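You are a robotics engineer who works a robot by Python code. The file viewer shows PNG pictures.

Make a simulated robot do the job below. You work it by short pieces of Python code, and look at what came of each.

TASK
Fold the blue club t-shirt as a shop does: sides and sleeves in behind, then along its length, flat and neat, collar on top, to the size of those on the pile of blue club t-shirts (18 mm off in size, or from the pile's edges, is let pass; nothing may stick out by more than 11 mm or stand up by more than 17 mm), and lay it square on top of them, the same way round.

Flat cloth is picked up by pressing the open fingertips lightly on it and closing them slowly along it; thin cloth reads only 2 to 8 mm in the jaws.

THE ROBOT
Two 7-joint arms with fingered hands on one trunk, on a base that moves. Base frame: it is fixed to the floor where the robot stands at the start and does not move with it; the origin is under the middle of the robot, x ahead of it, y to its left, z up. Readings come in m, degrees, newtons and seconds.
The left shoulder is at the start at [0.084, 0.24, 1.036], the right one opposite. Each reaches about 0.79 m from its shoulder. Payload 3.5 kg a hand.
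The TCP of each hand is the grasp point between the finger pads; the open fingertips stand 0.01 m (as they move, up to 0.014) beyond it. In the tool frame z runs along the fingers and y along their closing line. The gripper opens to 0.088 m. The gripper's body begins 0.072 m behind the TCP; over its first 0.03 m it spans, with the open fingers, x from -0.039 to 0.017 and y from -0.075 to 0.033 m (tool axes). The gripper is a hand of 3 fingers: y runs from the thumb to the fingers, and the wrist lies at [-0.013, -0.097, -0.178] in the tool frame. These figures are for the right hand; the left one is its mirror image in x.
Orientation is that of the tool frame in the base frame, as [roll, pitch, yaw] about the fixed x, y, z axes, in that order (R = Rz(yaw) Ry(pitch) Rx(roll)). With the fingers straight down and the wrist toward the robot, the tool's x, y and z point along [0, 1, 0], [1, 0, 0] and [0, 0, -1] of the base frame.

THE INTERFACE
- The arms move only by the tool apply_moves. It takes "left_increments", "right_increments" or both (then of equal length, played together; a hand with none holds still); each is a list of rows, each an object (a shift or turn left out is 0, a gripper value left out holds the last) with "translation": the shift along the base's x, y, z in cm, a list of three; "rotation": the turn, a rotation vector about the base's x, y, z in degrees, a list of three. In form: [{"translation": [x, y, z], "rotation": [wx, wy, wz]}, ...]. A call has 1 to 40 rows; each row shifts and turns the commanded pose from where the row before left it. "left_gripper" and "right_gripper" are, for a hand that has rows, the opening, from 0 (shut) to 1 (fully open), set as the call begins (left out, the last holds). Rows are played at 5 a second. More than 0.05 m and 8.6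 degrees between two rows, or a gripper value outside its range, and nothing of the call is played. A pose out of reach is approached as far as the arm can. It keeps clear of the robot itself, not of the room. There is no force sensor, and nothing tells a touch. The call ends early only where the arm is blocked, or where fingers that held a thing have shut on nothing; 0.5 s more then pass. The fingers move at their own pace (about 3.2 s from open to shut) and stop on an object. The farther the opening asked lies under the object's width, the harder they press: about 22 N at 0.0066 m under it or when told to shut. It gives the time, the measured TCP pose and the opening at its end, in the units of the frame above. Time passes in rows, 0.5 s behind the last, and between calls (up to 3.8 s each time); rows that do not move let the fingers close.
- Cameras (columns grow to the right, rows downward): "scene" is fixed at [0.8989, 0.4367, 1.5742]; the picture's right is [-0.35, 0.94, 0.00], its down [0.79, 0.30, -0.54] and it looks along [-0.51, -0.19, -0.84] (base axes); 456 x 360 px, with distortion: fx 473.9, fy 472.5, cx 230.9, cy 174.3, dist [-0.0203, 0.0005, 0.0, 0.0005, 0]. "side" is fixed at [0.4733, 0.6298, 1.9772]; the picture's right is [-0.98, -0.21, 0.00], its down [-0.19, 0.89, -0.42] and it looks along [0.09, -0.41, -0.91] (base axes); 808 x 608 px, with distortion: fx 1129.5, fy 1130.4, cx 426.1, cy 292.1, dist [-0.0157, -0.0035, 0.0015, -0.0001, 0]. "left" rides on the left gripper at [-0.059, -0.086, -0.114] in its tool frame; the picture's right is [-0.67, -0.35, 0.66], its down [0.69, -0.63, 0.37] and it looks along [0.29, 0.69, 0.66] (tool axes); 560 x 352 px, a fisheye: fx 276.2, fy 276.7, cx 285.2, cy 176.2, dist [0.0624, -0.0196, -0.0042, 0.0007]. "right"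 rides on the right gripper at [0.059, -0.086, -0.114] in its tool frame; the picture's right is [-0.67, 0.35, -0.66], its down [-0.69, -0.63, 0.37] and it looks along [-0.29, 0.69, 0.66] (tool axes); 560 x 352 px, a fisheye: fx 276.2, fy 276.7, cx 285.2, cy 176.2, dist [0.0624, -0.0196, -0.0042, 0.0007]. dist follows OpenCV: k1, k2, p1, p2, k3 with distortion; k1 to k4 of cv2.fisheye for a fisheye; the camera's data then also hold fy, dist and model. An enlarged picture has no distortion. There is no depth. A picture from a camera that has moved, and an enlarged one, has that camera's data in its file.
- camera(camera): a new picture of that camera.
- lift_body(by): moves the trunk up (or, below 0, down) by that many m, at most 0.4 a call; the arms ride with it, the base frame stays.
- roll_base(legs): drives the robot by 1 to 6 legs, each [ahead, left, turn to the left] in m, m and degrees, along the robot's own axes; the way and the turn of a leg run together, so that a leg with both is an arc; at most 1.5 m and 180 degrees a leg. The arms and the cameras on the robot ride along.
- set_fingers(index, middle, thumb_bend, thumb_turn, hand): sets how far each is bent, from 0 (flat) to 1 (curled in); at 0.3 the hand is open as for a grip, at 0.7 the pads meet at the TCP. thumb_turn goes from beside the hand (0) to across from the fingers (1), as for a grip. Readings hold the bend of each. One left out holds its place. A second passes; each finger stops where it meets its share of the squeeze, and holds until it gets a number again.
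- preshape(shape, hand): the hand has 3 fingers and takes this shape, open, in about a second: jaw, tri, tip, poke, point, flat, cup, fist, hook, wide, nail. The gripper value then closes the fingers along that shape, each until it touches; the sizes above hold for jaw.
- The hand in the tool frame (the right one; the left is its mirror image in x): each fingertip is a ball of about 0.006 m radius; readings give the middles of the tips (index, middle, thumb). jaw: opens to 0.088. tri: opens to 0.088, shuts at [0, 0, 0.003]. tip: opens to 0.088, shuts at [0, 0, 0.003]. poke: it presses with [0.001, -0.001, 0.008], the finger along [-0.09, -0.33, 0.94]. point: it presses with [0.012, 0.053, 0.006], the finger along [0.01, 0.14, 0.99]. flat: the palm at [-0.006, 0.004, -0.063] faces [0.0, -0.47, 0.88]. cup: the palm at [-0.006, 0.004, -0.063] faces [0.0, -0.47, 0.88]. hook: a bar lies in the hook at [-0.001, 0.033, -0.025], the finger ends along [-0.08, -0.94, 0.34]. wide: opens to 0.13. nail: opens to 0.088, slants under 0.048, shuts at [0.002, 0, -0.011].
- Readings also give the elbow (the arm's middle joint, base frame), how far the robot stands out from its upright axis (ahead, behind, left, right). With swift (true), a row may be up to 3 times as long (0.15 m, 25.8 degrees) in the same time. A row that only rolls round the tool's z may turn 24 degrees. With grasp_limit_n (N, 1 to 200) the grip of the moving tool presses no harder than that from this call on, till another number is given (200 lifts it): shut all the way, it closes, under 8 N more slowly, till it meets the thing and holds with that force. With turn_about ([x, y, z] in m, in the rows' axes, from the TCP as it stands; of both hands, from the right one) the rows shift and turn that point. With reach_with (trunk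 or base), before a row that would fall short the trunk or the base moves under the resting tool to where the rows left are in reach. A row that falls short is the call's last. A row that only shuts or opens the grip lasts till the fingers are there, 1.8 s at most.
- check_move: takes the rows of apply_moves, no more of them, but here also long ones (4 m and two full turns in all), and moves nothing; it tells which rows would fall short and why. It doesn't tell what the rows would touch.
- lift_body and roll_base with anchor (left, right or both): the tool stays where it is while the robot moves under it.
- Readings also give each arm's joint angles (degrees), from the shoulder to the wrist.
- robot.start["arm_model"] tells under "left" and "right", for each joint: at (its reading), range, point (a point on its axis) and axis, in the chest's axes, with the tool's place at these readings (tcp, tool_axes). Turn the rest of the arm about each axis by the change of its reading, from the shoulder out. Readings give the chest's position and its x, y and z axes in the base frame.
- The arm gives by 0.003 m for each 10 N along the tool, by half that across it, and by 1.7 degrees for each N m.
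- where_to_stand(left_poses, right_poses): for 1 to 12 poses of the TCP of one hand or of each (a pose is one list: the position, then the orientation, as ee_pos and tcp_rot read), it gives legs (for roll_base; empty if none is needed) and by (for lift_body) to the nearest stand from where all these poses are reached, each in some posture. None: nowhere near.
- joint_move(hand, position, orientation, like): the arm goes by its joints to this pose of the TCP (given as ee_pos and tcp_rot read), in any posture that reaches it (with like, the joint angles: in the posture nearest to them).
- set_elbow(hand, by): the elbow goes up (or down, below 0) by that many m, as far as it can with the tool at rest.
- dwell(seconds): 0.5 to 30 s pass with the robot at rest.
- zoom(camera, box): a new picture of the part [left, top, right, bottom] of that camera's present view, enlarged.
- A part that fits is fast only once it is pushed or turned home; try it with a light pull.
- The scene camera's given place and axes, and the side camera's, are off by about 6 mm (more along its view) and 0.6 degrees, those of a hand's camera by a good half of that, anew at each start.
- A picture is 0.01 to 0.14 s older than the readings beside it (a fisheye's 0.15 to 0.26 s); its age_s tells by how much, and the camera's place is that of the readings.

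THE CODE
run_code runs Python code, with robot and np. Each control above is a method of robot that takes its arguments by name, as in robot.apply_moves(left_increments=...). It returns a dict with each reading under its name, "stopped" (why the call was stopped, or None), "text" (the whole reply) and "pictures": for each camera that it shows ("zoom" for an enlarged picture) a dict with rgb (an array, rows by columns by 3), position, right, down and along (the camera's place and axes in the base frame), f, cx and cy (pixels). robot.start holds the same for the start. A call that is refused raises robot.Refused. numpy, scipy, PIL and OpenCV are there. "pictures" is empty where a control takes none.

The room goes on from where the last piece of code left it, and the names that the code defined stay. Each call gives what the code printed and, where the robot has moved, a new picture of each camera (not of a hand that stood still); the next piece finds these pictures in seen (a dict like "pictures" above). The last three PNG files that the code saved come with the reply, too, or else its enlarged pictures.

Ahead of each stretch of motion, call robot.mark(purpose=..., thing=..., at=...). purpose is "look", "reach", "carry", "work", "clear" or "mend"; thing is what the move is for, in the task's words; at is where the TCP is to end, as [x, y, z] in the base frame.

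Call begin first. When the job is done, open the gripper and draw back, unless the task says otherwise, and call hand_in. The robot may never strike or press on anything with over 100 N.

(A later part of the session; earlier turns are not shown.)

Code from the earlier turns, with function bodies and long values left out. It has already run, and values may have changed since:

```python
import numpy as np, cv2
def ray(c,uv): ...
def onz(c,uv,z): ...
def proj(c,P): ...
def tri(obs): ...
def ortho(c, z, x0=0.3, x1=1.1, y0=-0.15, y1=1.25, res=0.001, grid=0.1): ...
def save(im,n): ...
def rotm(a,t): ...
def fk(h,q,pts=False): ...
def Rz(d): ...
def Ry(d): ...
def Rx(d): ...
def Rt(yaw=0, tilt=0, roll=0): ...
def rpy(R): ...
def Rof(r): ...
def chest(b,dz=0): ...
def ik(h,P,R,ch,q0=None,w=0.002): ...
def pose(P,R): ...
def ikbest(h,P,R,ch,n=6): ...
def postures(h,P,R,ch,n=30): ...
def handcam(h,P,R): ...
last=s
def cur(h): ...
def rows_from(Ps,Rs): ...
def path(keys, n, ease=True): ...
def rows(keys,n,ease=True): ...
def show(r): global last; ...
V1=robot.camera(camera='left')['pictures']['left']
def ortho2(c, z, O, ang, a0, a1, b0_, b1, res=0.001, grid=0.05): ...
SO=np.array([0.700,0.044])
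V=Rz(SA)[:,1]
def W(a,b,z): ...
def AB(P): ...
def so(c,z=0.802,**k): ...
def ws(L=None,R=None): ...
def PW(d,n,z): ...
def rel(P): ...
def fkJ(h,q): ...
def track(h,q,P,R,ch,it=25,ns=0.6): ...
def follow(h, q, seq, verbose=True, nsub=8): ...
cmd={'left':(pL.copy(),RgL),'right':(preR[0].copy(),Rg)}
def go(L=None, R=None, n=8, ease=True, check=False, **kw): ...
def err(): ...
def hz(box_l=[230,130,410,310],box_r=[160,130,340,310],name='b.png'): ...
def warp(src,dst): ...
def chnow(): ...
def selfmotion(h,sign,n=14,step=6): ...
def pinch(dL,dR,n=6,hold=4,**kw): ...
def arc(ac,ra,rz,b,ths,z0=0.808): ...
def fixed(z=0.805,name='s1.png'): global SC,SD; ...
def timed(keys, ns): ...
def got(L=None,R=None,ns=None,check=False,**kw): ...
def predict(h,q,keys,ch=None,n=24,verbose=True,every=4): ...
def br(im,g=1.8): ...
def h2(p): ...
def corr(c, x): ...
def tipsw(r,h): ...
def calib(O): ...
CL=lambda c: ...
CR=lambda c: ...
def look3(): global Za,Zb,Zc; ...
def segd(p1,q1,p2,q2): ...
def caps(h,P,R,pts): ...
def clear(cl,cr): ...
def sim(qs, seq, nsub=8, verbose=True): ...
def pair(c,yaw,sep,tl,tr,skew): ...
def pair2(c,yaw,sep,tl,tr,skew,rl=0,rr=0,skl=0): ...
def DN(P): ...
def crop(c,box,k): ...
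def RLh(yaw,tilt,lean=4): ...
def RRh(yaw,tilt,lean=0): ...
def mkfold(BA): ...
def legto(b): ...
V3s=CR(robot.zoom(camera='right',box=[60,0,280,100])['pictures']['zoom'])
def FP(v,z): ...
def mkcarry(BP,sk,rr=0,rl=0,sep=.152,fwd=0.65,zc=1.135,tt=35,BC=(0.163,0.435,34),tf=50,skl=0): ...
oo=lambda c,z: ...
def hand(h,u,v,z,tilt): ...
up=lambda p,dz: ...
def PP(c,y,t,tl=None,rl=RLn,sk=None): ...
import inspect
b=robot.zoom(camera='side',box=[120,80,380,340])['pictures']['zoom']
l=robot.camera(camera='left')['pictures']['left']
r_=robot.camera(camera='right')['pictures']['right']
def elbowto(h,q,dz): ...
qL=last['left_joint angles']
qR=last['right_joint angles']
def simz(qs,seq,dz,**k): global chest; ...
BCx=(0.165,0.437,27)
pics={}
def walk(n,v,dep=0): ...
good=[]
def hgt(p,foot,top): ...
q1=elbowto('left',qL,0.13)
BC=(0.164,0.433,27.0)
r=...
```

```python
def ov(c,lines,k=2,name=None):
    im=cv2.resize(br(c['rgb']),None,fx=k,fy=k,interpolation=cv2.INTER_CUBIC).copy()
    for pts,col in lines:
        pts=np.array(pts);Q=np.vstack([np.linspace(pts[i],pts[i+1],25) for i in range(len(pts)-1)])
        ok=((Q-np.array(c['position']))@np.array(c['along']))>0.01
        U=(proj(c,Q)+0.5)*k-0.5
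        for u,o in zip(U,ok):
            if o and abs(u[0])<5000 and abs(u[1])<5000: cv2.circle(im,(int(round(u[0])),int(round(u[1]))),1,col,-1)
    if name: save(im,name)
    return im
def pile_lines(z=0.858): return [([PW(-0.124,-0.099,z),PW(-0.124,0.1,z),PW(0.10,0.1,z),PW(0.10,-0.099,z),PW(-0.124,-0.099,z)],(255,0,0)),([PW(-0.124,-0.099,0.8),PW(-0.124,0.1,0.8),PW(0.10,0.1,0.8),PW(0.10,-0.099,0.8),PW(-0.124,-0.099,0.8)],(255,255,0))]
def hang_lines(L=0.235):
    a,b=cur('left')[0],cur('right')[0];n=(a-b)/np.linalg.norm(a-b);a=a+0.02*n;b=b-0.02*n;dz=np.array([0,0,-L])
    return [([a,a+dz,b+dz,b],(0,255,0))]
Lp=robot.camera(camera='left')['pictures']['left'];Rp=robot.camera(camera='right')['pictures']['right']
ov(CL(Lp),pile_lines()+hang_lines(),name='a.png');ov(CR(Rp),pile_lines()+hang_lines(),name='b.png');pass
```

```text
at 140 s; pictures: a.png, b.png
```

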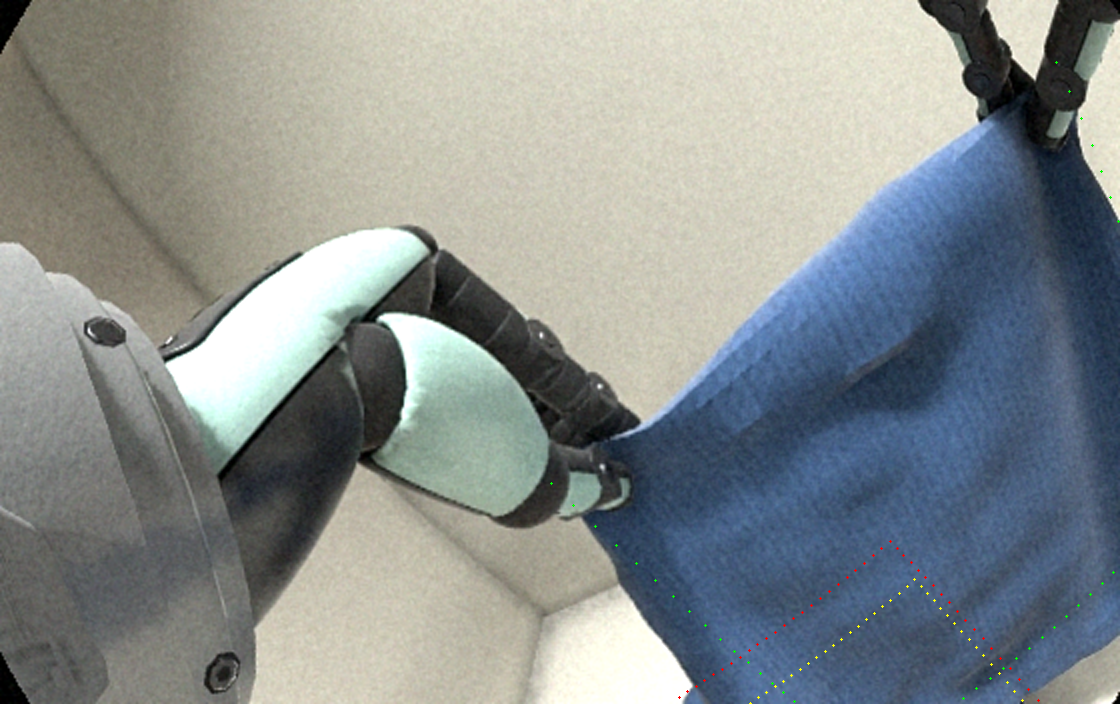

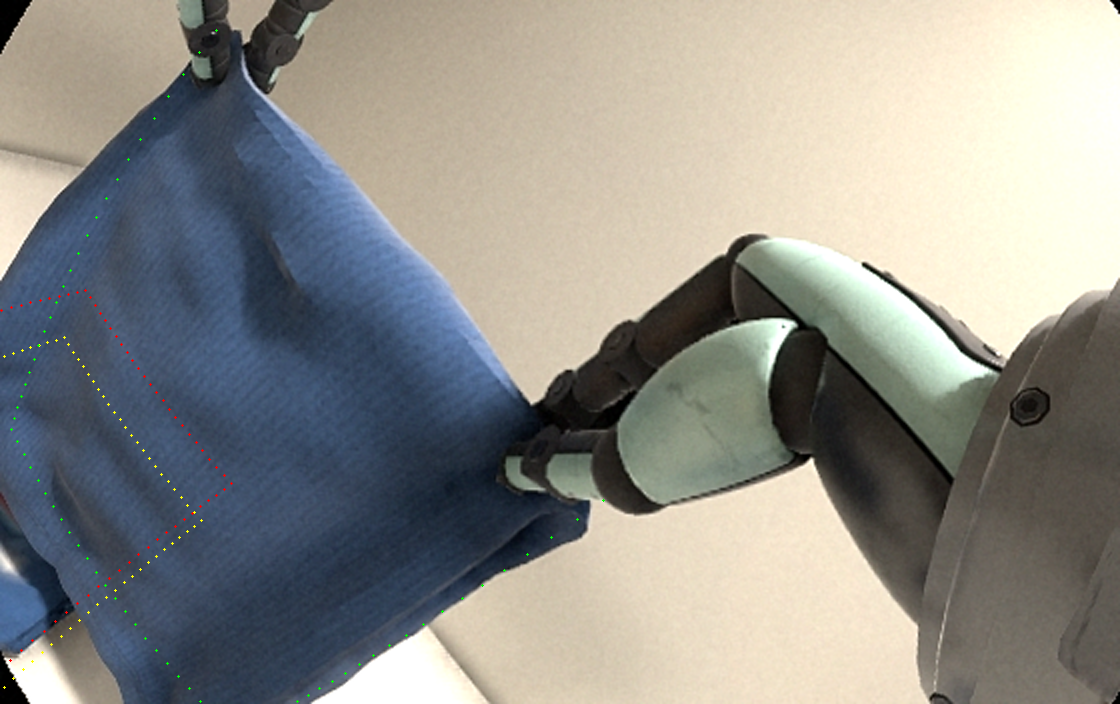

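```python
def raycurve(p,u,zs): return np.array([onz(p,np.array([u],float),z)[0] for z in zs])
zs=np.arange(0.86,0.951,0.01)
cols=[(255,0,0),(0,255,0),(255,255,0),(255,0,255)]
c0=np.array([0.7551,0.14]);Rm=Rz(-46.8)
ims=[]
for c in (CL(l),CR(r_)):
    im=cv2.resize(br(c['rgb']),None,fx=2,fy=2,interpolation=cv2.INTER_CUBIC).copy()
    for u,col in zip([(642,404),(540,431),(440,468),(375,512)],cols):
        Q=raycurve(b,u,zs);U=(proj(c,Q)+0.5)*2-0.5
        for z,uu in zip(zs,U):
            cv2.circle(im,(int(uu[0]),int(uu[1])),2,col,-1)
            if round(z*100)%3==0: cv2.putText(im,f'{z:.2f}',(int(uu[0])+3,int(uu[1])),0,0.35,col,1)
    ims.append(im)
for u in [(642,404),(540,431),(440,468),(375,512)]:
    Q=raycurve(b,u,[0.88,0.90,0.92]);print(u,np.round((Q-np.r_[c0,0])@Rm,3).tolist())
save(ims[0],'a.png');save(ims[1],'b.png')
```

```text
(642, 404) [[-0.027, -0.087, 0.88], [-0.037, -0.084, 0.9], [-0.046, -0.08, 0.92]]
(540, 431) [[-0.015, -0.04, 0.88], [-0.025, -0.037, 0.9], [-0.035, -0.034, 0.92]]
(440, 468) [[-0.008, 0.009, 0.88], [-0.018, 0.011, 0.9], [-0.028, 0.013, 0.92]]
(375, 512) [[-0.013, 0.044, 0.88], [-0.023, 0.046, 0.9], [-0.033, 0.048, 0.92]]
at 140 s; pictures: a.png, b.png
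```

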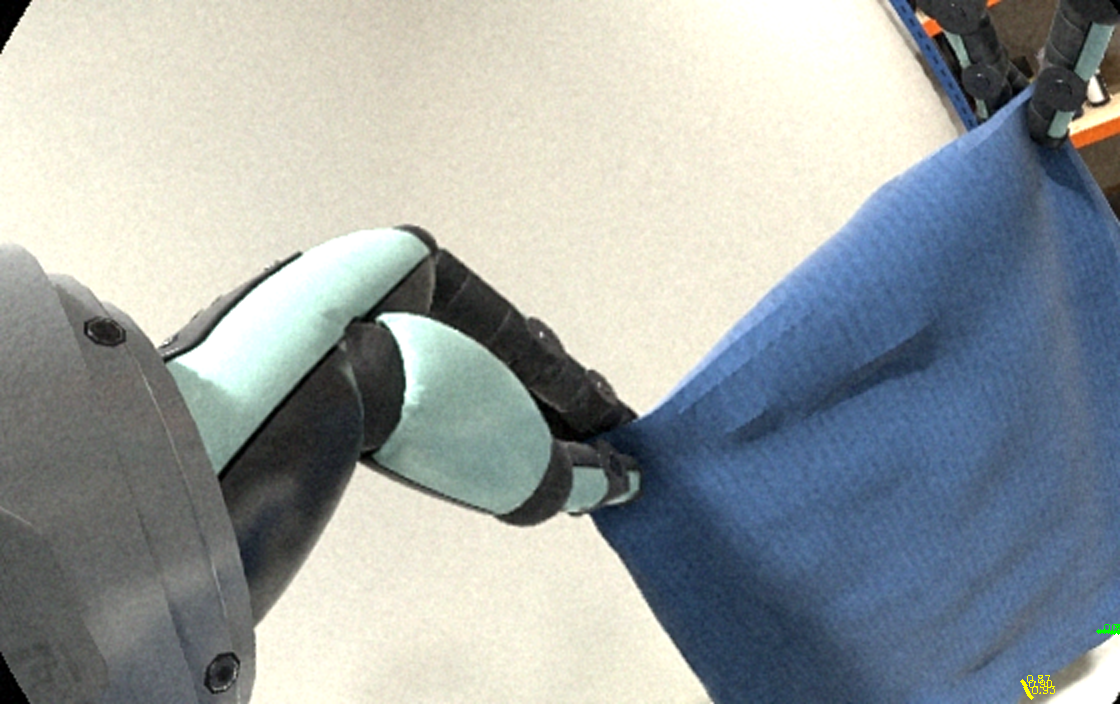

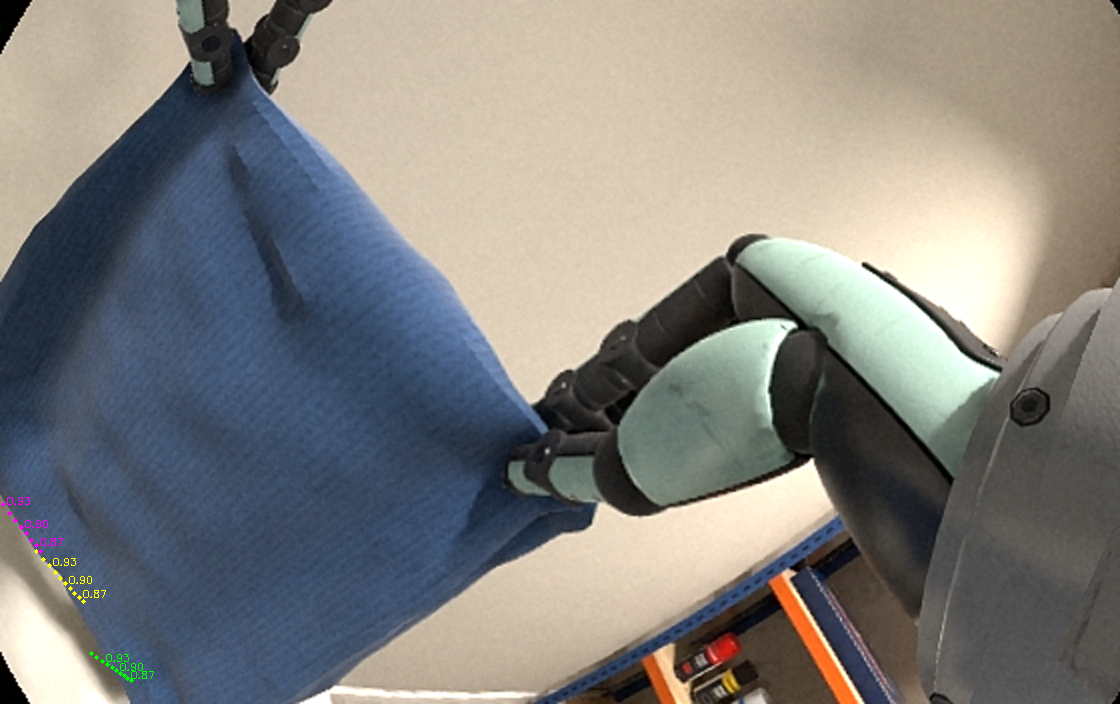

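```python
Lq,Rq=hz([240,160,380,300],[220,160,360,300],'b.png')
qL=last['left_joint angles'];qR=last['right_joint angles'];BCx=last['robot x, y, heading']
print(last['left_fingertips'],last['right_fingertips'])
print(AB(PW(0.14,-0.078,1)),AB(PW(0.14,0.078,1)))
for df,t1 in [(0.13,52),(0.135,56),(0.14,60),(0.14,66),(0.145,66)]:
    print('---',df,t1)
    seq=[('now',cmd['left'],cmd['right'],BCx,False),('way',*PP(PW(0.05,-0.03,1.135),12,45),BCx,False),
         ('far',*PP(PW(df,0,1.10),13,t1),BCx,False),('touch',*PP(PW(df-0.02,0,1.06),13,t1-4),BCx,False),('mid',*PP(PW(0.03,0,0.98),13,42),BCx,False),('near',*PP(PW(-0.105,0,0.885),13,35),BCx,False)]
    rep=sim({'left':qL,'right':qR},seq,nsub=16)
```

```text
[[-0.0053, 0.0016, 0.0039], [0.0086, 0.0075, 0.0047], [0.0063, -0.0085, 0.0031]] [[0.0061, 0.0038, 0.0035], [-0.0073, 0.0009, 0.0048], [0.0046, -0.0103, 0.0038]]
Traceback (most recent call last):
  File "code107", line 4, in <module>
    print(AB(PW(0.14,-0.078,1)),AB(PW(0.14,0.078,1)))
          ~~^^^^^^^^^^^^^^^^^^^
  File "code15", line 22, in AB
    P=np.asarray(P,float).reshape(-1,3);d=P-np.array([SO[0],SO[1],0]);return np.stack([d@U,d@V,P[:,2]],1)
                                                                                       ~^~
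ValueError: matmul: Input operand 1 has a mismatch in its core dimension 0, with gufunc signature (n?,k),(k,m?)->(n?,m?) (size 10 is different from 3)
at 140 s; pictures: b.png
```

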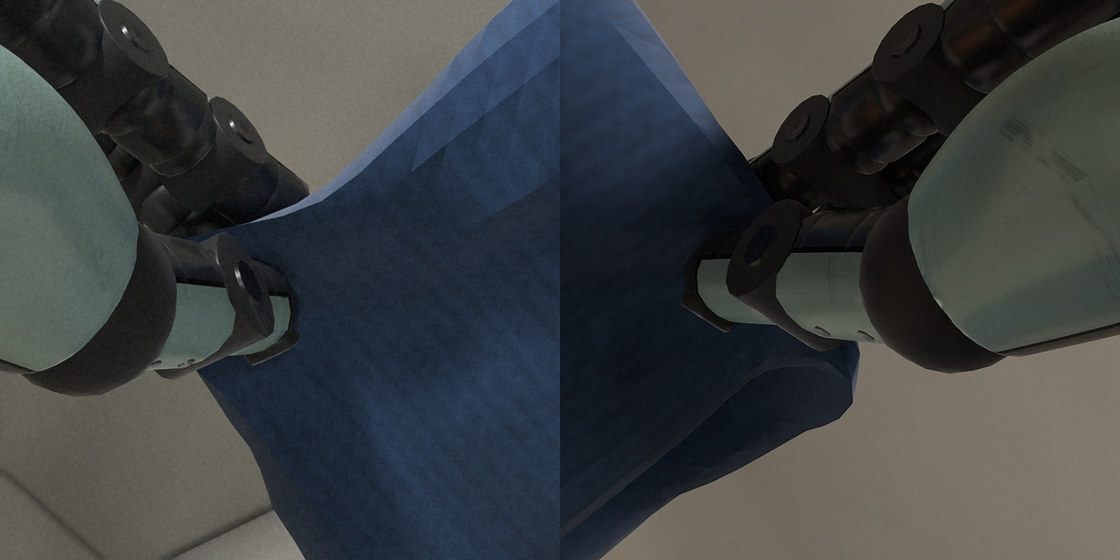

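```python
U=np.array([V[1],-V[0],0.0]);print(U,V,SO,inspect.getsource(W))
print(AB(PW(0.14,-0.078,1)),AB(PW(0.14,0.078,1)))
for df,t1 in [(0.13,52),(0.135,56),(0.14,60),(0.14,66),(0.145,66)]:
    print('---',df,t1)
    seq=[('now',cmd['left'],cmd['right'],BCx,False),('way',*PP(PW(0.05,-0.03,1.135),12,45),BCx,False),
         ('far',*PP(PW(df,0,1.10),13,t1),BCx,False),('touch',*PP(PW(df-0.02,0,1.06),13,t1-4),BCx,False),('mid',*PP(PW(0.03,0,0.98),13,42),BCx,False),('near',*PP(PW(-0.105,0,0.885),13,35),BCx,False)]
    rep=sim({'left':qL,'right':qR},seq,nsub=16)
```

```text
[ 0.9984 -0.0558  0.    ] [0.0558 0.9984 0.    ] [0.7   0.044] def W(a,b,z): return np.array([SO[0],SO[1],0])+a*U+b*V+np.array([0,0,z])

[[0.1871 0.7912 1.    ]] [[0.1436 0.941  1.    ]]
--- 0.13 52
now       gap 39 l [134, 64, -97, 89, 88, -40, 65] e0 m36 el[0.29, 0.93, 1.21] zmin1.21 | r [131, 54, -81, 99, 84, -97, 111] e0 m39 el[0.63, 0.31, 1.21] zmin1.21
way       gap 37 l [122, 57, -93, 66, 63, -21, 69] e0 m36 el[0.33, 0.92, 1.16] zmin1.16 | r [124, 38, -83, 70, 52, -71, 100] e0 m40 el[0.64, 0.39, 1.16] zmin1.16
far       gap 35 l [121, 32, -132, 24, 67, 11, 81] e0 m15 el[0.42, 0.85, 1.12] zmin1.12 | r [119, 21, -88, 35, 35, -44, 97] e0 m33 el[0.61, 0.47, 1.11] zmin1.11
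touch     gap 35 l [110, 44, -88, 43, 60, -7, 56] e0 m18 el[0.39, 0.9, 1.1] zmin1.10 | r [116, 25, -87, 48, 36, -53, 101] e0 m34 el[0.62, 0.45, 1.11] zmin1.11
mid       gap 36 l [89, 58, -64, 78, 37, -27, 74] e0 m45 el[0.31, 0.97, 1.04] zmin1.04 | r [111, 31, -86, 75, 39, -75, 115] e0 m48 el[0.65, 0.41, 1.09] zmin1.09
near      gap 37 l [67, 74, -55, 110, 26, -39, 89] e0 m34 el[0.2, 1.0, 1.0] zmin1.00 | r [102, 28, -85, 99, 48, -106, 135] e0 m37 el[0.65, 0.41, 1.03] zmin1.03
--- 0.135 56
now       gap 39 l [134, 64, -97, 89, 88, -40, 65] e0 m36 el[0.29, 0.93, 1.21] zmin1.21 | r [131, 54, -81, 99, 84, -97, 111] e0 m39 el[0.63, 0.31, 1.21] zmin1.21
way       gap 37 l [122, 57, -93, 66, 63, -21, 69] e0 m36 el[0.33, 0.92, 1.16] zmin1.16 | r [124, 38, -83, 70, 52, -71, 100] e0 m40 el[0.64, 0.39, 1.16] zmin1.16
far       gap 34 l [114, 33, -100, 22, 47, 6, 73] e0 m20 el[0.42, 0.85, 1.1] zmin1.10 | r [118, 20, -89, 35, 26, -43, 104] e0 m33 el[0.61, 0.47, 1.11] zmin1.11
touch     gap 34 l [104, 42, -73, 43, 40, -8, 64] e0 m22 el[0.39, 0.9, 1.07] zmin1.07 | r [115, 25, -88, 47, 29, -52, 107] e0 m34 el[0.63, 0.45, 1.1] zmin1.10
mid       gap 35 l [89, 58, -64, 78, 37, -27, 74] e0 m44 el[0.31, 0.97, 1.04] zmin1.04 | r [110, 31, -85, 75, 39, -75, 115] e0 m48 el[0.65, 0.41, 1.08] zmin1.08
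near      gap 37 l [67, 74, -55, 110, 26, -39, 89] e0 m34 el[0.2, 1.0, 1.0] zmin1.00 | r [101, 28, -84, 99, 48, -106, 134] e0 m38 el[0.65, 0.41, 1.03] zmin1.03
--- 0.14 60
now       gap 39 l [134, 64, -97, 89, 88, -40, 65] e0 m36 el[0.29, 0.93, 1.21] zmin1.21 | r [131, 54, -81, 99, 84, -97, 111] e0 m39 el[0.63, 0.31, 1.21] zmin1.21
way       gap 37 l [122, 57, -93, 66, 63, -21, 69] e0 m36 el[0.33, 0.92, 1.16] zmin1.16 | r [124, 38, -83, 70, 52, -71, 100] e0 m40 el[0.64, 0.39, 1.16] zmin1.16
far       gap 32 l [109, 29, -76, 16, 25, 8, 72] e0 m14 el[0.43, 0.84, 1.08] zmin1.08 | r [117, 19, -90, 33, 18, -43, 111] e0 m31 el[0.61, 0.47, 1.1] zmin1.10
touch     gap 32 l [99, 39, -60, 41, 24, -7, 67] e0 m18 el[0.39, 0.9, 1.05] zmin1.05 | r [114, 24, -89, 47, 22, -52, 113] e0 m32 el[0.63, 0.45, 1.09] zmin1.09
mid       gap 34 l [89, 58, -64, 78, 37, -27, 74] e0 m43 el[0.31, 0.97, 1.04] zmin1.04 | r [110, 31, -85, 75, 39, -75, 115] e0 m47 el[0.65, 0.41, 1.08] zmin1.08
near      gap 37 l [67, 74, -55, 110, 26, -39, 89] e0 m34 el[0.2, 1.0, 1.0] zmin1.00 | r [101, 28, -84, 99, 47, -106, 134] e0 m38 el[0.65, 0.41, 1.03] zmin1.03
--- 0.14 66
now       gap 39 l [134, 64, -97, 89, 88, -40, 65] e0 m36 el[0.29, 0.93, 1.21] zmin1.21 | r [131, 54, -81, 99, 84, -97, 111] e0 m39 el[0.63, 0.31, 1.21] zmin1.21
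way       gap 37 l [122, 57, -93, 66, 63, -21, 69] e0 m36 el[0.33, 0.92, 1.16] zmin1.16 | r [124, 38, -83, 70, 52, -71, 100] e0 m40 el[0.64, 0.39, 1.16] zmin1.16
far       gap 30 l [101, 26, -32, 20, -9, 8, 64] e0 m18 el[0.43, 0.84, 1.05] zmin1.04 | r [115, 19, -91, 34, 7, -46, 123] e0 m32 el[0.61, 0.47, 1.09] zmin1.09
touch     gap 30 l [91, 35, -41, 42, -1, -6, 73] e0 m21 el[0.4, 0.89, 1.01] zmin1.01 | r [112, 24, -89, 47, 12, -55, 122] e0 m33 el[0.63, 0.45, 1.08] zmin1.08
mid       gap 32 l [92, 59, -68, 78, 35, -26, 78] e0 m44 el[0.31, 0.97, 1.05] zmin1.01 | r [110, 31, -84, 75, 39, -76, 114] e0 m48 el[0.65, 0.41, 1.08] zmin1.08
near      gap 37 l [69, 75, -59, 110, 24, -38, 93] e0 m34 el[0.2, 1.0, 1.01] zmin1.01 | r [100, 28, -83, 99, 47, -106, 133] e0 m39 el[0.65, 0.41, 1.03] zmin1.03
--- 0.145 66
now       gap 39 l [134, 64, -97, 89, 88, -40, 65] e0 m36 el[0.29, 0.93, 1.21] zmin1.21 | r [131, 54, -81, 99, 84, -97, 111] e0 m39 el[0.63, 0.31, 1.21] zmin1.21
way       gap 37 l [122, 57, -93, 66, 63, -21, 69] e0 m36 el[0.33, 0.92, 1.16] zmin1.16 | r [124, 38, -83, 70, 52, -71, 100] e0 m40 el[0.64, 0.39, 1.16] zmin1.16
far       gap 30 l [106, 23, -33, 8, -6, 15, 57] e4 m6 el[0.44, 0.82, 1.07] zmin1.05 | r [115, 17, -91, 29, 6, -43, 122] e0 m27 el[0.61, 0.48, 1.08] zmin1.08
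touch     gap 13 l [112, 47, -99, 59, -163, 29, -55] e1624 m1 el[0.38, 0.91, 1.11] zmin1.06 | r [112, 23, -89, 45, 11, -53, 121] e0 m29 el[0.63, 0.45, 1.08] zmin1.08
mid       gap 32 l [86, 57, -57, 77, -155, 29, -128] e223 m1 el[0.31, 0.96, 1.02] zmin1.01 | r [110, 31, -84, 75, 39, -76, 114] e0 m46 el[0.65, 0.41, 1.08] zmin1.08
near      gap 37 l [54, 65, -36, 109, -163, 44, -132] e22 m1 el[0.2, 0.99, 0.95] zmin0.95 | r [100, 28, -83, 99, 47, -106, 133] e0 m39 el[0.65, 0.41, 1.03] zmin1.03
at 140 s; pictures: none, as the robot has not moved
```

```python
way=PP(PW(0.05,-0.035,1.135),11.5,45);far=PP(PW(0.136,0,1.108),13,58)
a_={'left_increments':rows([cmd['left'],way[0],far[0]],12),'right_increments':rows([cmd['right'],way[1],far[1]],12)}
ck=robot.check_move(**a_);print(ck['text'])
```

```text
every row is in reach
left fingertips at the last pose, as now bent (base frame): [[0.897, 0.971, 1.108], [0.898, 0.984, 1.11], [0.889, 0.979, 1.098]]
right fingertips at the last pose, as now bent (base frame): [[0.929, 0.831, 1.109], [0.934, 0.819, 1.106], [0.922, 0.827, 1.097]]
at 140 s; pictures: scene, side
```

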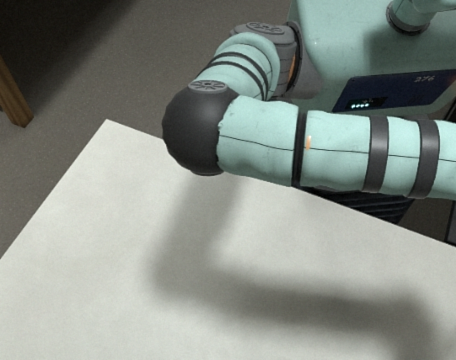

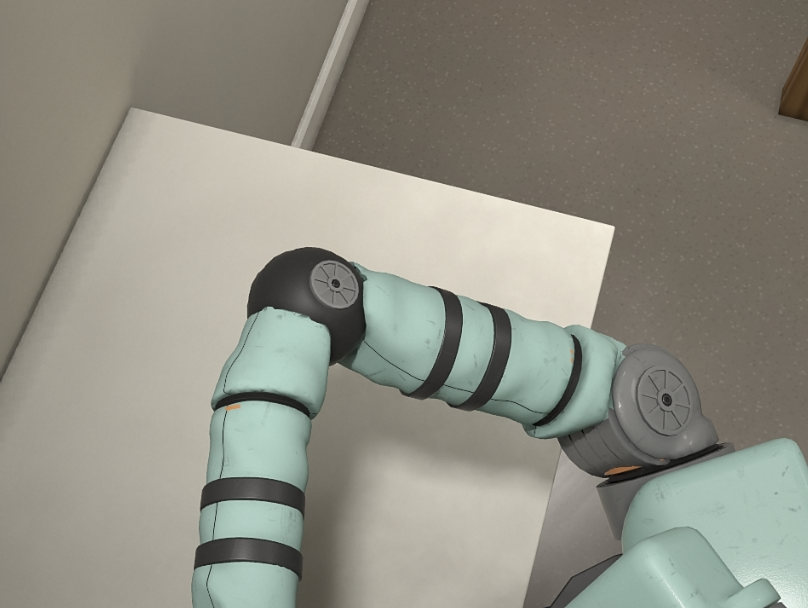

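```python
robot.mark(purpose='carry',thing='folded blue club t-shirt, onto the pile of blue club t-shirts',at=PW(-0.10,0,0.885).tolist())
r=go(L=[way[0],far[0]],R=[way[1],far[1]],n=12)
print(DN(cur('left')[0]),DN(cur('right')[0]),r['left_fingertips'],r['right_fingertips'])
```

```text
t 143.4 stopped None
left [0.8958, 0.9766, 1.1082] [121.7, 7.2, 99.9] w 0.0 bend [0.7, 0.66, 0.7, 1.0] q [113.7, 32.1, -99.9, 18.3, 47.0, 8.7, 72.5] el [0.425, 0.841, 1.096]
right [0.9265, 0.8234, 1.1079] [122.1, 0.0, 118.0] w 0.0 bend [0.67, 0.71, 0.7, 0.99] q [117.9, 18.7, -86.8, 33.0, 22.6, -43.2, 104.5] el [0.604, 0.466, 1.106]
base [0.1627, 0.4371, 26.7] chest [0.2158, 0.4626, 1.0416] trunk [-0.128, 0.327]
  left ab [0.1434 0.9421 1.1082] meas-cmd mm [3.8 2.  0.2] rot [-0.2  0.  -0.1] tips z [1.1082 1.111  1.0986]
  right ab [0.1826 0.7908 1.1079] meas-cmd mm [-0.6  0.8 -0.1] rot [-0.   0.1  0. ] tips z [1.1093 1.1061 1.0972]
[[0.1402 0.0791 1.1082]] [[ 0.1356 -0.0771  1.1079]] [[-0.0053, 0.0016, 0.0039], [0.0074, 0.0084, 0.0065], [0.006, -0.0089, 0.0026]] [[0.0061, 0.0038, 0.0035], [-0.0073, 0.0009, 0.0048], [0.0046, -0.0103, 0.0038]]
at 144 s; pictures: scene, right, left, side
```

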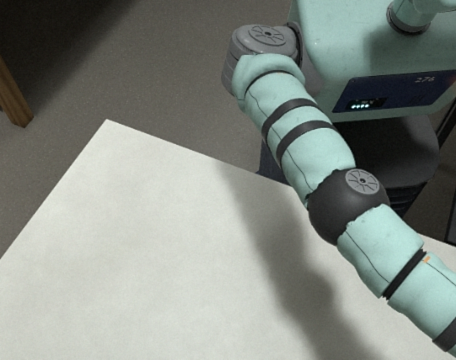

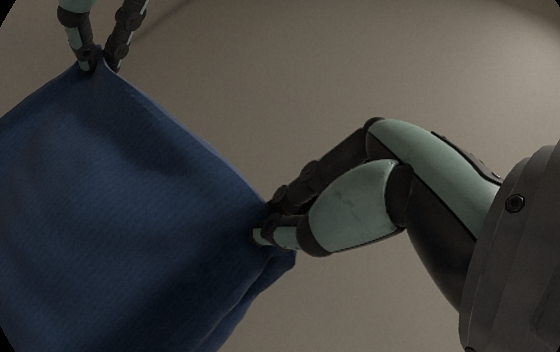

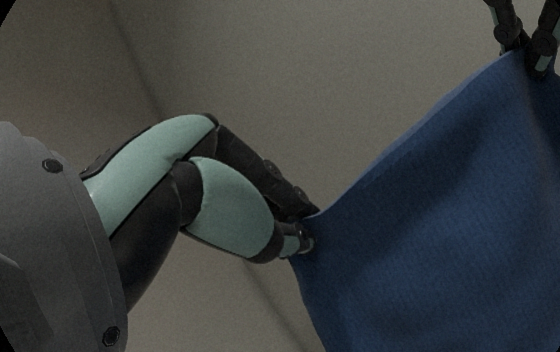

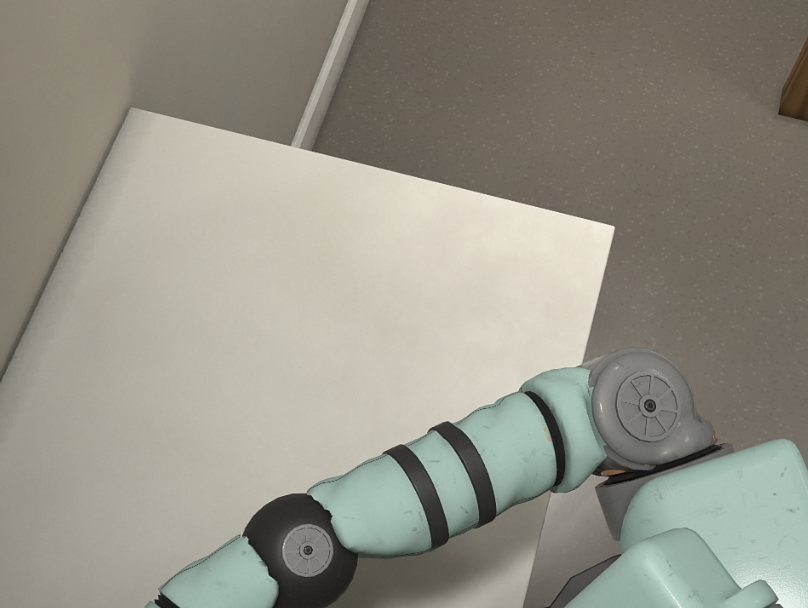

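```python
Lp=seen['left'];Rp=seen['right']
def hl(off,col,L=0.222):
    return ([PW(0.138,0.099,1.108),PW(0.138+off,0.099,1.108-L),PW(0.138+off,-0.099,1.108-L),PW(0.138,-0.099,1.108)],col)
ls=[hl(0,(0,255,0)),hl(-0.03,(255,255,0)),hl(0.03,(255,0,255))]
ov(CL(Lp),pile_lines()+ls,name='a.png');ov(CR(Rp),pile_lines()+ls,name='b.png');pass
```

```text
at 144 s; pictures: a.png, b.png
```

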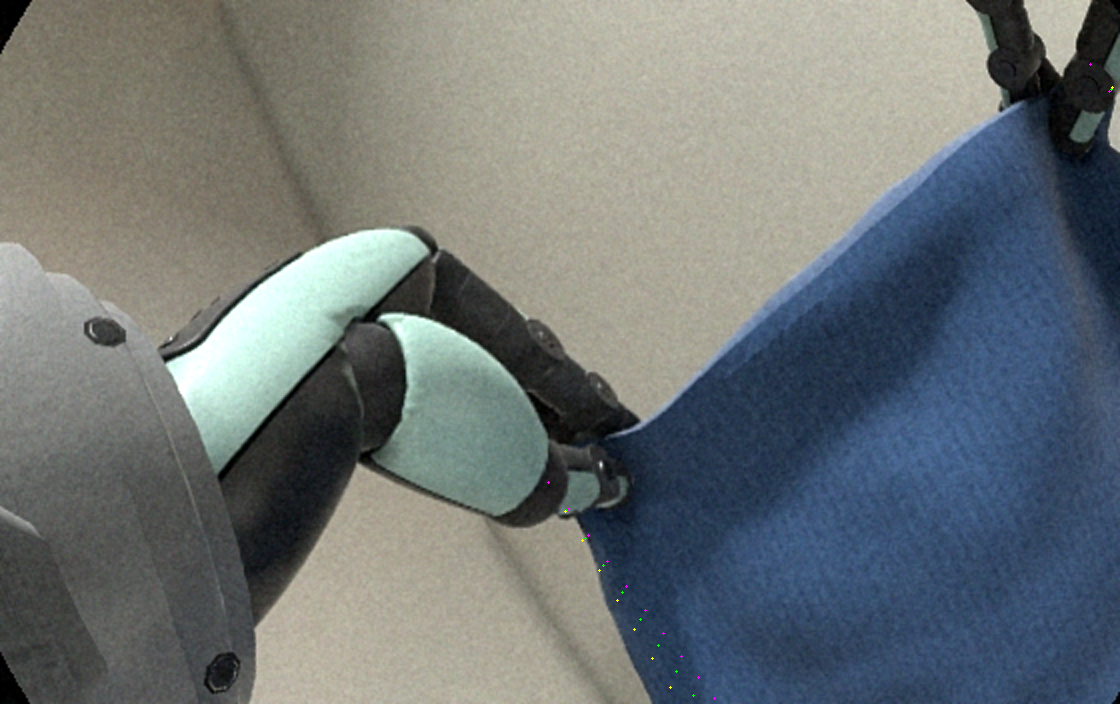

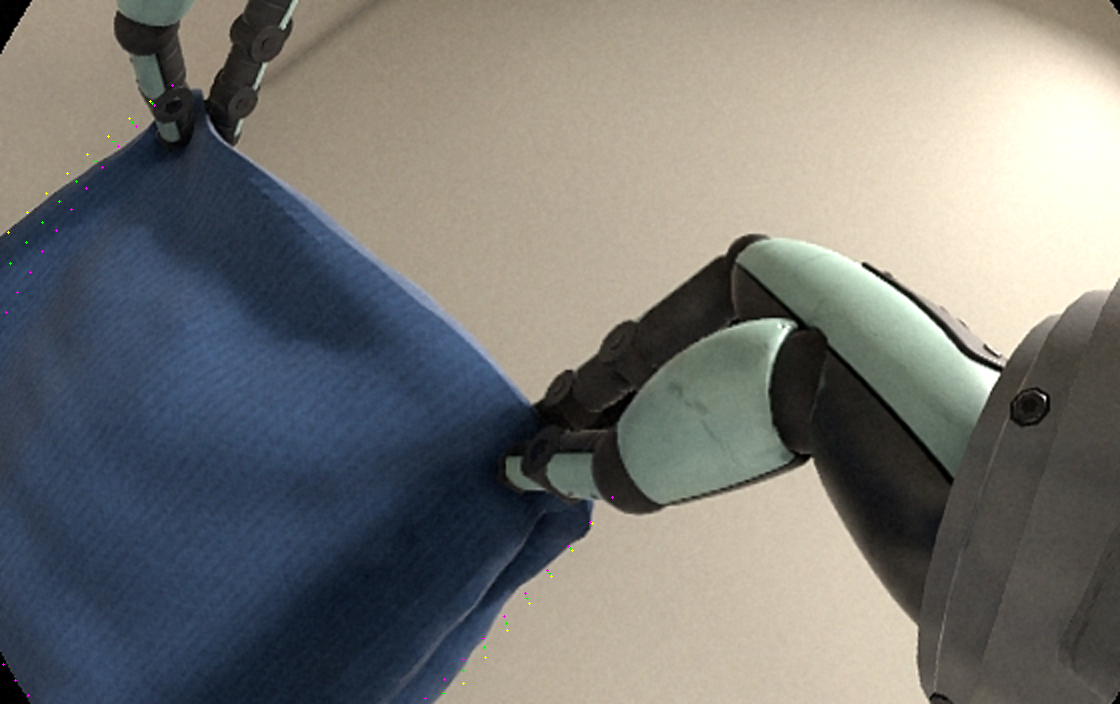

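```python
n0=-0.005
ks=[(0.138,1.088,59),(0.132,1.070,58),(0.085,1.062,52),(0.04,1.038,46),(0.0,1.005,41),(-0.02,0.985,39)]
K=[PP(PW(d_,n0,z_),13,t_) for d_,z_,t_ in ks];ns=[3,2,3,3,3,3]
qL=last['left_joint angles'];qR=last['right_joint angles']
rep=sim({'left':qL,'right':qR},[('now',cmd['left'],cmd['right'],BCx,False)]+[(str(k_[0]),*K_,BCx,False) for k_,K_ in zip(ks,K)])
ck=robot.check_move(left_increments=timed([cmd['left']]+[k_[0] for k_ in K],ns),right_increments=timed([cmd['right']]+[k_[1] for k_ in K],ns));print(ck['text'])
if 'every row is in reach' in ck['text'] and all(i[h]['e']<6 for _,i,_,_ in rep for h in i):
    r=got(L=[k_[0] for k_ in K],R=[k_[1] for k_ in K],ns=ns)
    print(DN(cur('left')[0]),DN(cur('right')[0]),r['left_fingertips'],r['right_fingertips'])
```

```text
now       gap 33 l [112, 33, -93, 21, 48, 6, 66] e0 m19 el[0.42, 0.85, 1.09] zmin1.09 | r [117, 20, -87, 34, 22, -44, 105] e0 m32 el[0.61, 0.47, 1.1] zmin1.10
0.138     gap 33 l [106, 32, -72, 24, 44, 3, 51] e0 m20 el[0.42, 0.86, 1.07] zmin1.07 | r [115, 21, -87, 38, 17, -45, 111] e0 m33 el[0.62, 0.46, 1.09] zmin1.09
0.132     gap 33 l [100, 34, -56, 32, 39, -3, 45] e0 m24 el[0.41, 0.88, 1.05] zmin1.05 | r [114, 23, -87, 42, 17, -49, 112] e0 m36 el[0.62, 0.45, 1.09] zmin1.09
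0.085     gap 33 l [91, 45, -46, 59, 40, -24, 51] e0 m35 el[0.36, 0.93, 1.02] zmin1.02 | r [114, 30, -84, 62, 30, -63, 109] e0 m43 el[0.64, 0.42, 1.1] zmin1.09
0.04      gap 35 l [85, 52, -45, 75, 45, -35, 56] e0 m60 el[0.33, 0.96, 1.02] zmin1.02 | r [113, 33, -82, 74, 39, -75, 111] e0 m53 el[0.65, 0.41, 1.1] zmin1.10
0.0       gap 37 l [80, 58, -45, 87, 48, -41, 61] e0 m57 el[0.29, 0.97, 1.01] zmin1.01 | r [111, 34, -81, 83, 44, -84, 115] e0 m56 el[0.65, 0.4, 1.09] zmin1.09
-0.02     gap 37 l [77, 61, -44, 92, 47, -42, 63] e0 m52 el[0.28, 0.98, 1.0] zmin1.00 | r [109, 34, -81, 87, 46, -88, 118] e0 m54 el[0.65, 0.4, 1.09] zmin1.09
every row is in reach
left fingertips at the last pose, as now bent (base frame): [[0.746, 0.93, 0.984], [0.749, 0.944, 0.984], [0.735, 0.939, 0.977]]
right fingertips at the last pose, as now bent (base frame): [[0.778, 0.791, 0.984], [0.782, 0.779, 0.982], [0.769, 0.785, 0.976]]
t 147.8 stopped None
left [0.7408, 0.9352, 0.9842] [140.3, 7.2, 100.2] w 0.0 bend [0.7, 0.66, 0.7, 1.0] q [73.7, 59.6, -39.3, 92.5, 48.2, -44.5, 60.5] el [0.275, 0.973, 0.988]
right [0.7741, 0.7817, 0.9847] [141.1, 0.2, 117.9] w 0.0 bend [0.68, 0.71, 0.7, 0.99] q [112.0, 33.2, -83.1, 87.0, 48.1, -88.2, 119.2] el [0.647, 0.397, 1.097]
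base [0.1627, 0.4371, 26.7] chest [0.2151, 0.4629, 1.0412] trunk [-0.128, 0.327]
  left ab [-0.009   0.8921  0.9842] meas-cmd mm [-0.3  0.6 -0.8] rot [-0.1 -0.4  0.3] tips z [0.9846 0.9829 0.9751]
  right ab [0.0328 0.7407 0.9847] meas-cmd mm [-2.1 -0.9 -0.3] rot [-0.2 -0.  -0.1] tips z [0.9843 0.9824 0.9753]
[[-0.0202  0.0736  0.9842]] [[-0.0222 -0.0834  0.9847]] [[-0.0054, 0.0022, 0.0022], [0.0078, 0.0069, 0.0061], [0.0063, -0.009, 0.0034]] [[0.0061, 0.0038, 0.0035], [-0.0068, 0.0011, 0.0039], [0.0046, -0.0103, 0.0038]]
at 148 s; pictures: scene, right, left, side
```

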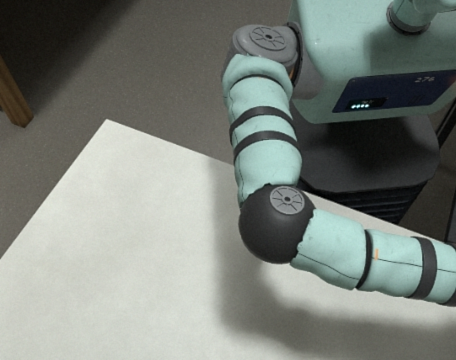

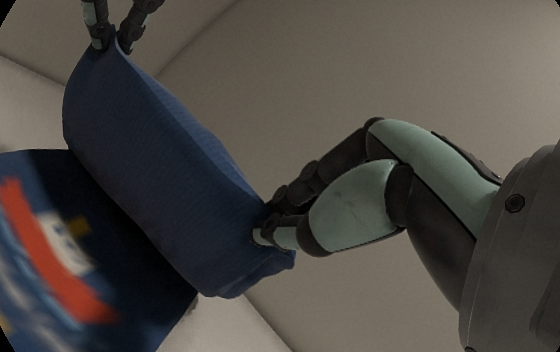

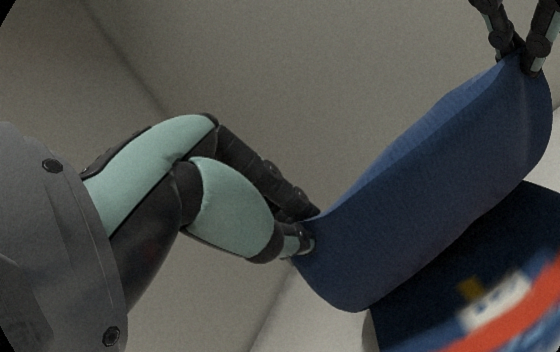

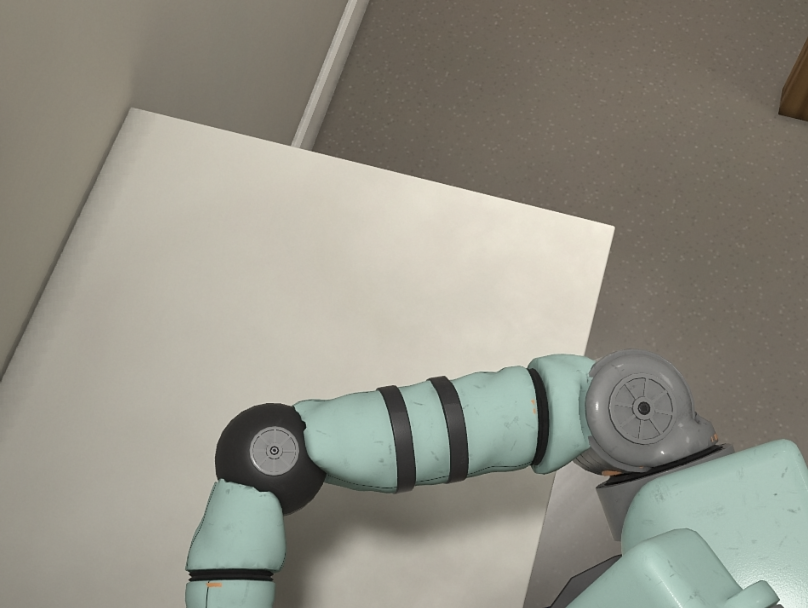

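```python
Lp=seen['left'];Rp=seen['right']
def curve(nn,pts,col): return ([PW(d_,nn,z_) for d_,z_ in pts],col)
prof=[(-0.02,0.985),(-0.008,0.94),(0.005,0.90),(0.02,0.877),(0.045,0.863),(0.11,0.86)]
ls=[curve(0.099,prof,(0,255,0)),curve(-0.099,prof,(0,255,0))]
for d_ in (0,0.03,0.06): ls.append(([PW(d_,-0.099,0.86),PW(d_,0.1,0.86)],(0,255,255)))
ov(CL(Lp),pile_lines()+ls,name='a.png');ov(CR(Rp),pile_lines()+ls,name='b.png');pass
```

```text
at 148 s; pictures: a.png, b.png
```

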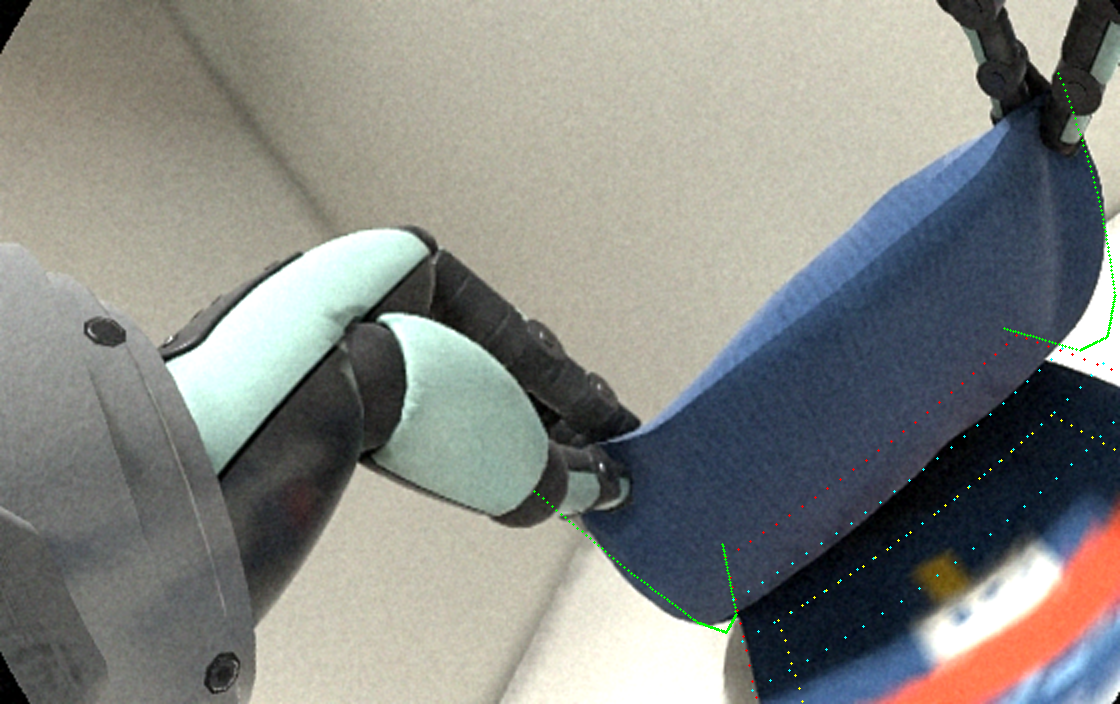

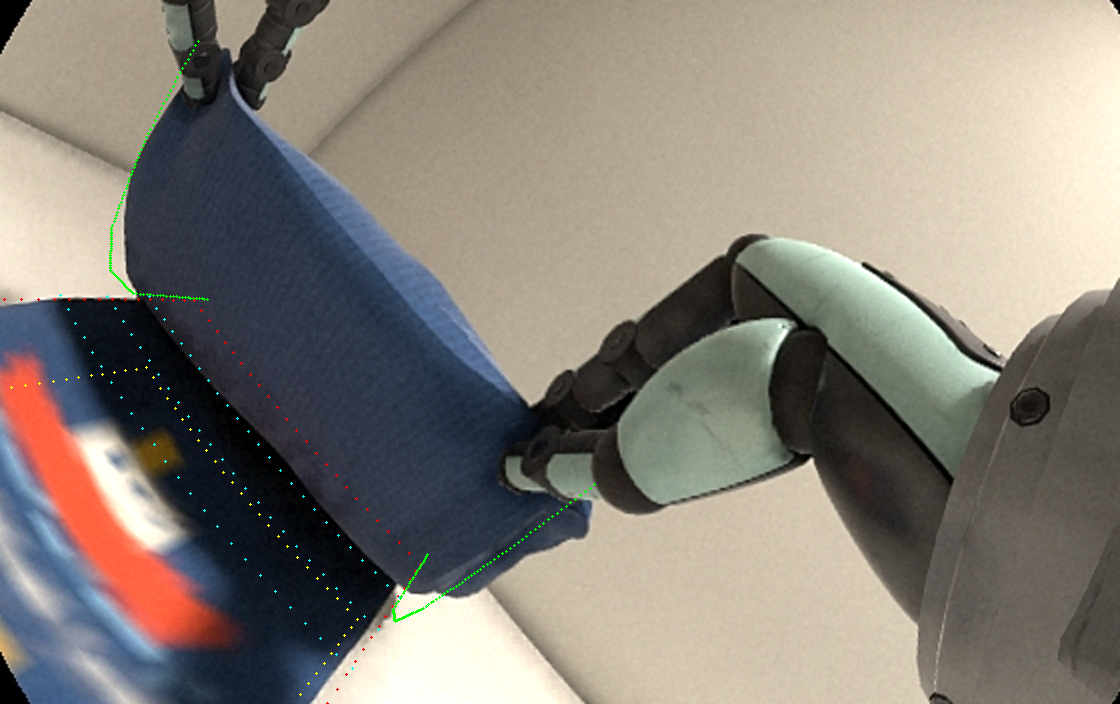

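```python
qL=last['left_joint angles'];qR=last['right_joint angles']
n1=-0.003
ks=[(-0.055,0.95,39),(-0.088,0.912,40),(-0.100,0.888,42)]
K=[PP(PW(d_,n1,z_),13,t_) for d_,z_,t_ in ks]
for de in (0.08,0.10):
    q1=elbowto('left',qL,de);print(np.round(q1))
    rep=sim({'left':q1,'right':qR},[('now',cmd['left'],cmd['right'],BCx,False)]+[(str(k_[0]),*K_,BCx,False) for k_,K_ in zip(ks,K)]+[('out',*PP(PW(-0.145,n1,0.895),13,40),BCx,False),('up',*PP(PW(-0.12,n1,1.0),13,10),BCx,False)])
    ch=chest(BCx);pts=fkJ('left',rep[4][1]['left']['q'])[3];print(np.round((ch[1]@pts.T).T+ch[0],3)[3:].tolist())
```

```text
[ 92.  69. -70.  93.  38. -33.  84.]
now       gap 37 l [92, 68, -70, 92, 38, -33, 83] e0 m52 el[0.27, 0.98, 1.07] zmin1.07 | r [111, 34, -83, 87, 47, -87, 119] e0 m53 el[0.65, 0.4, 1.09] zmin1.09
-0.055    gap 37 l [83, 72, -65, 101, 29, -36, 91] e0 m43 el[0.24, 0.99, 1.04] zmin1.04 | r [108, 33, -84, 94, 47, -96, 127] e0 m45 el[0.65, 0.4, 1.08] zmin1.08
-0.088    gap 37 l [72, 74, -60, 109, 18, -38, 99] e0 m35 el[0.21, 1.0, 1.02] zmin1.02 | r [104, 30, -86, 99, 45, -105, 135] e0 m37 el[0.65, 0.41, 1.05] zmin1.05
-0.1      gap 37 l [64, 73, -56, 110, 8, -39, 104] e0 m34 el[0.2, 1.0, 0.99] zmin0.99 | r [101, 28, -88, 100, 41, -108, 139] e0 m33 el[0.65, 0.41, 1.03] zmin1.03
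out       gap 37 l [62, 80, -55, 121, 11, -42, 106] e0 m23 el[0.17, 1.0, 1.01] zmin0.99 | r [99, 27, -83, 107, 48, -121, 143] e0 m29 el[0.65, 0.42, 1.02] zmin1.02
up        gap 34 l [106, 78, -75, 99, 100, -59, 54] e0 m24 el[0.23, 0.99, 1.13] zmin1.04 | r [112, 30, -65, 88, 88, -111, 113] e0 m33 el[0.64, 0.42, 1.1] zmin1.03
[[0.167, 1.005, 1.014], [0.26, 0.988, 0.995], [0.429, 0.897, 0.966], [0.482, 0.905, 0.954]]
[ 98.  71. -79.  93.  33. -31.  92.]
now       gap 37 l [99, 69, -79, 92, 34, -31, 91] e0 m52 el[0.27, 0.98, 1.09] zmin1.09 | r [111, 34, -83, 87, 47, -87, 119] e0 m53 el[0.65, 0.4, 1.09] zmin1.09
-0.055    gap 37 l [89, 73, -74, 102, 25, -34, 99] e0 m42 el[0.24, 0.99, 1.06] zmin1.06 | r [108, 33, -84, 94, 47, -96, 127] e0 m45 el[0.65, 0.4, 1.08] zmin1.08
-0.088    gap 37 l [79, 76, -69, 109, 13, -38, 107] e0 m35 el[0.22, 1.0, 1.04] zmin1.04 | r [104, 30, -86, 99, 45, -105, 135] e0 m37 el[0.65, 0.41, 1.05] zmin1.05
-0.1      gap 37 l [71, 75, -65, 111, 4, -39, 112] e0 m33 el[0.21, 1.0, 1.01] zmin1.01 | r [101, 28, -88, 100, 41, -108, 139] e0 m33 el[0.65, 0.41, 1.03] zmin1.03
out       gap 37 l [69, 83, -65, 121, 7, -42, 114] e0 m23 el[0.17, 1.01, 1.04] zmin1.02 | r [99, 27, -83, 107, 48, -121, 143] e0 m29 el[0.65, 0.42, 1.02] zmin1.02
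up        gap 34 l [114, 79, -86, 99, 101, -54, 53] e0 m24 el[0.23, 0.98, 1.15] zmin1.06 | r [112, 30, -65, 88, 88, -111, 113] e0 m33 el[0.64, 0.42, 1.1] zmin1.03
[[0.172, 1.006, 1.035], [0.263, 0.988, 1.011], [0.429, 0.897, 0.966], [0.482, 0.905, 0.954]]
at 148 s; pictures: none, as the robot has not moved
```

```python
r=robot.set_elbow(hand='left',by=0.10);show(r)
for h in cmd: cmd[h]=cur(h)
assert r['stopped'] is None and r['left_elbow'][2]>1.06
r=got(L=[k_[0] for k_ in K],R=[k_[1] for k_ in K],ns=[3,3,3])
print(DN(cur('left')[0]),DN(cur('right')[0]),r['left_fingertips'],r['right_fingertips'])
```

```text
t 154.1 stopped None
left [0.7407, 0.9348, 0.985] [140.2, 7.2, 100.3] w 0.0 bend [0.7, 0.66, 0.7, 1.0] q [98.4, 70.6, -79.2, 93.4, 32.5, -30.7, 92.8] el [0.267, 0.978, 1.088]
right [0.7742, 0.7815, 0.9848] [141.1, 0.2, 117.9] w 0.0 bend [0.68, 0.71, 0.7, 0.99] q [112.0, 33.2, -83.1, 86.9, 48.0, -88.1, 119.2] el [0.647, 0.397, 1.097]
base [0.1627, 0.4371, 26.7] chest [0.2149, 0.4626, 1.0416] trunk [-0.128, 0.327]
t 157.1 stopped None
left [0.6622, 0.9181, 0.8872] [137.9, 6.6, 99.7] w 0.0 bend [0.7, 0.66, 0.7, 1.0] q [71.6, 76.3, -65.9, 111.1, 3.0, -38.5, 113.0] el [0.203, 0.996, 1.021]
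right [0.6989, 0.7688, 0.8883] [138.1, -0.1, 118.0] w 0.0 bend [0.68, 0.71, 0.7, 0.99] q [101.1, 27.2, -87.0, 98.3, 40.7, -107.8, 138.3] el [0.644, 0.409, 1.029]
base [0.1627, 0.4371, 26.7] chest [0.2142, 0.4627, 1.0422] trunk [-0.128, 0.327]
  left ab [-0.0865  0.8706  0.8872] meas-cmd mm [-0.5 -0.5 -0.8] rot [ 0.3  0.3 -0.3] tips z [0.8877 0.8864 0.878 ]
  right ab [-0.0416  0.7236  0.8883] meas-cmd mm [1.1 2.2 0.3] rot [0.  0.1 0. ] tips z [0.8882 0.8861 0.8786]
[[-0.1006  0.0746  0.8872]] [[-0.0984 -0.0791  0.8883]] [[-0.0054, 0.0022, 0.0022], [0.0078, 0.0069, 0.0061], [0.0063, -0.009, 0.0034]] [[0.0061, 0.0038, 0.0035], [-0.0068, 0.0011, 0.0039], [0.0046, -0.0103, 0.0038]]
at 157 s; pictures: scene, right, left, side
```

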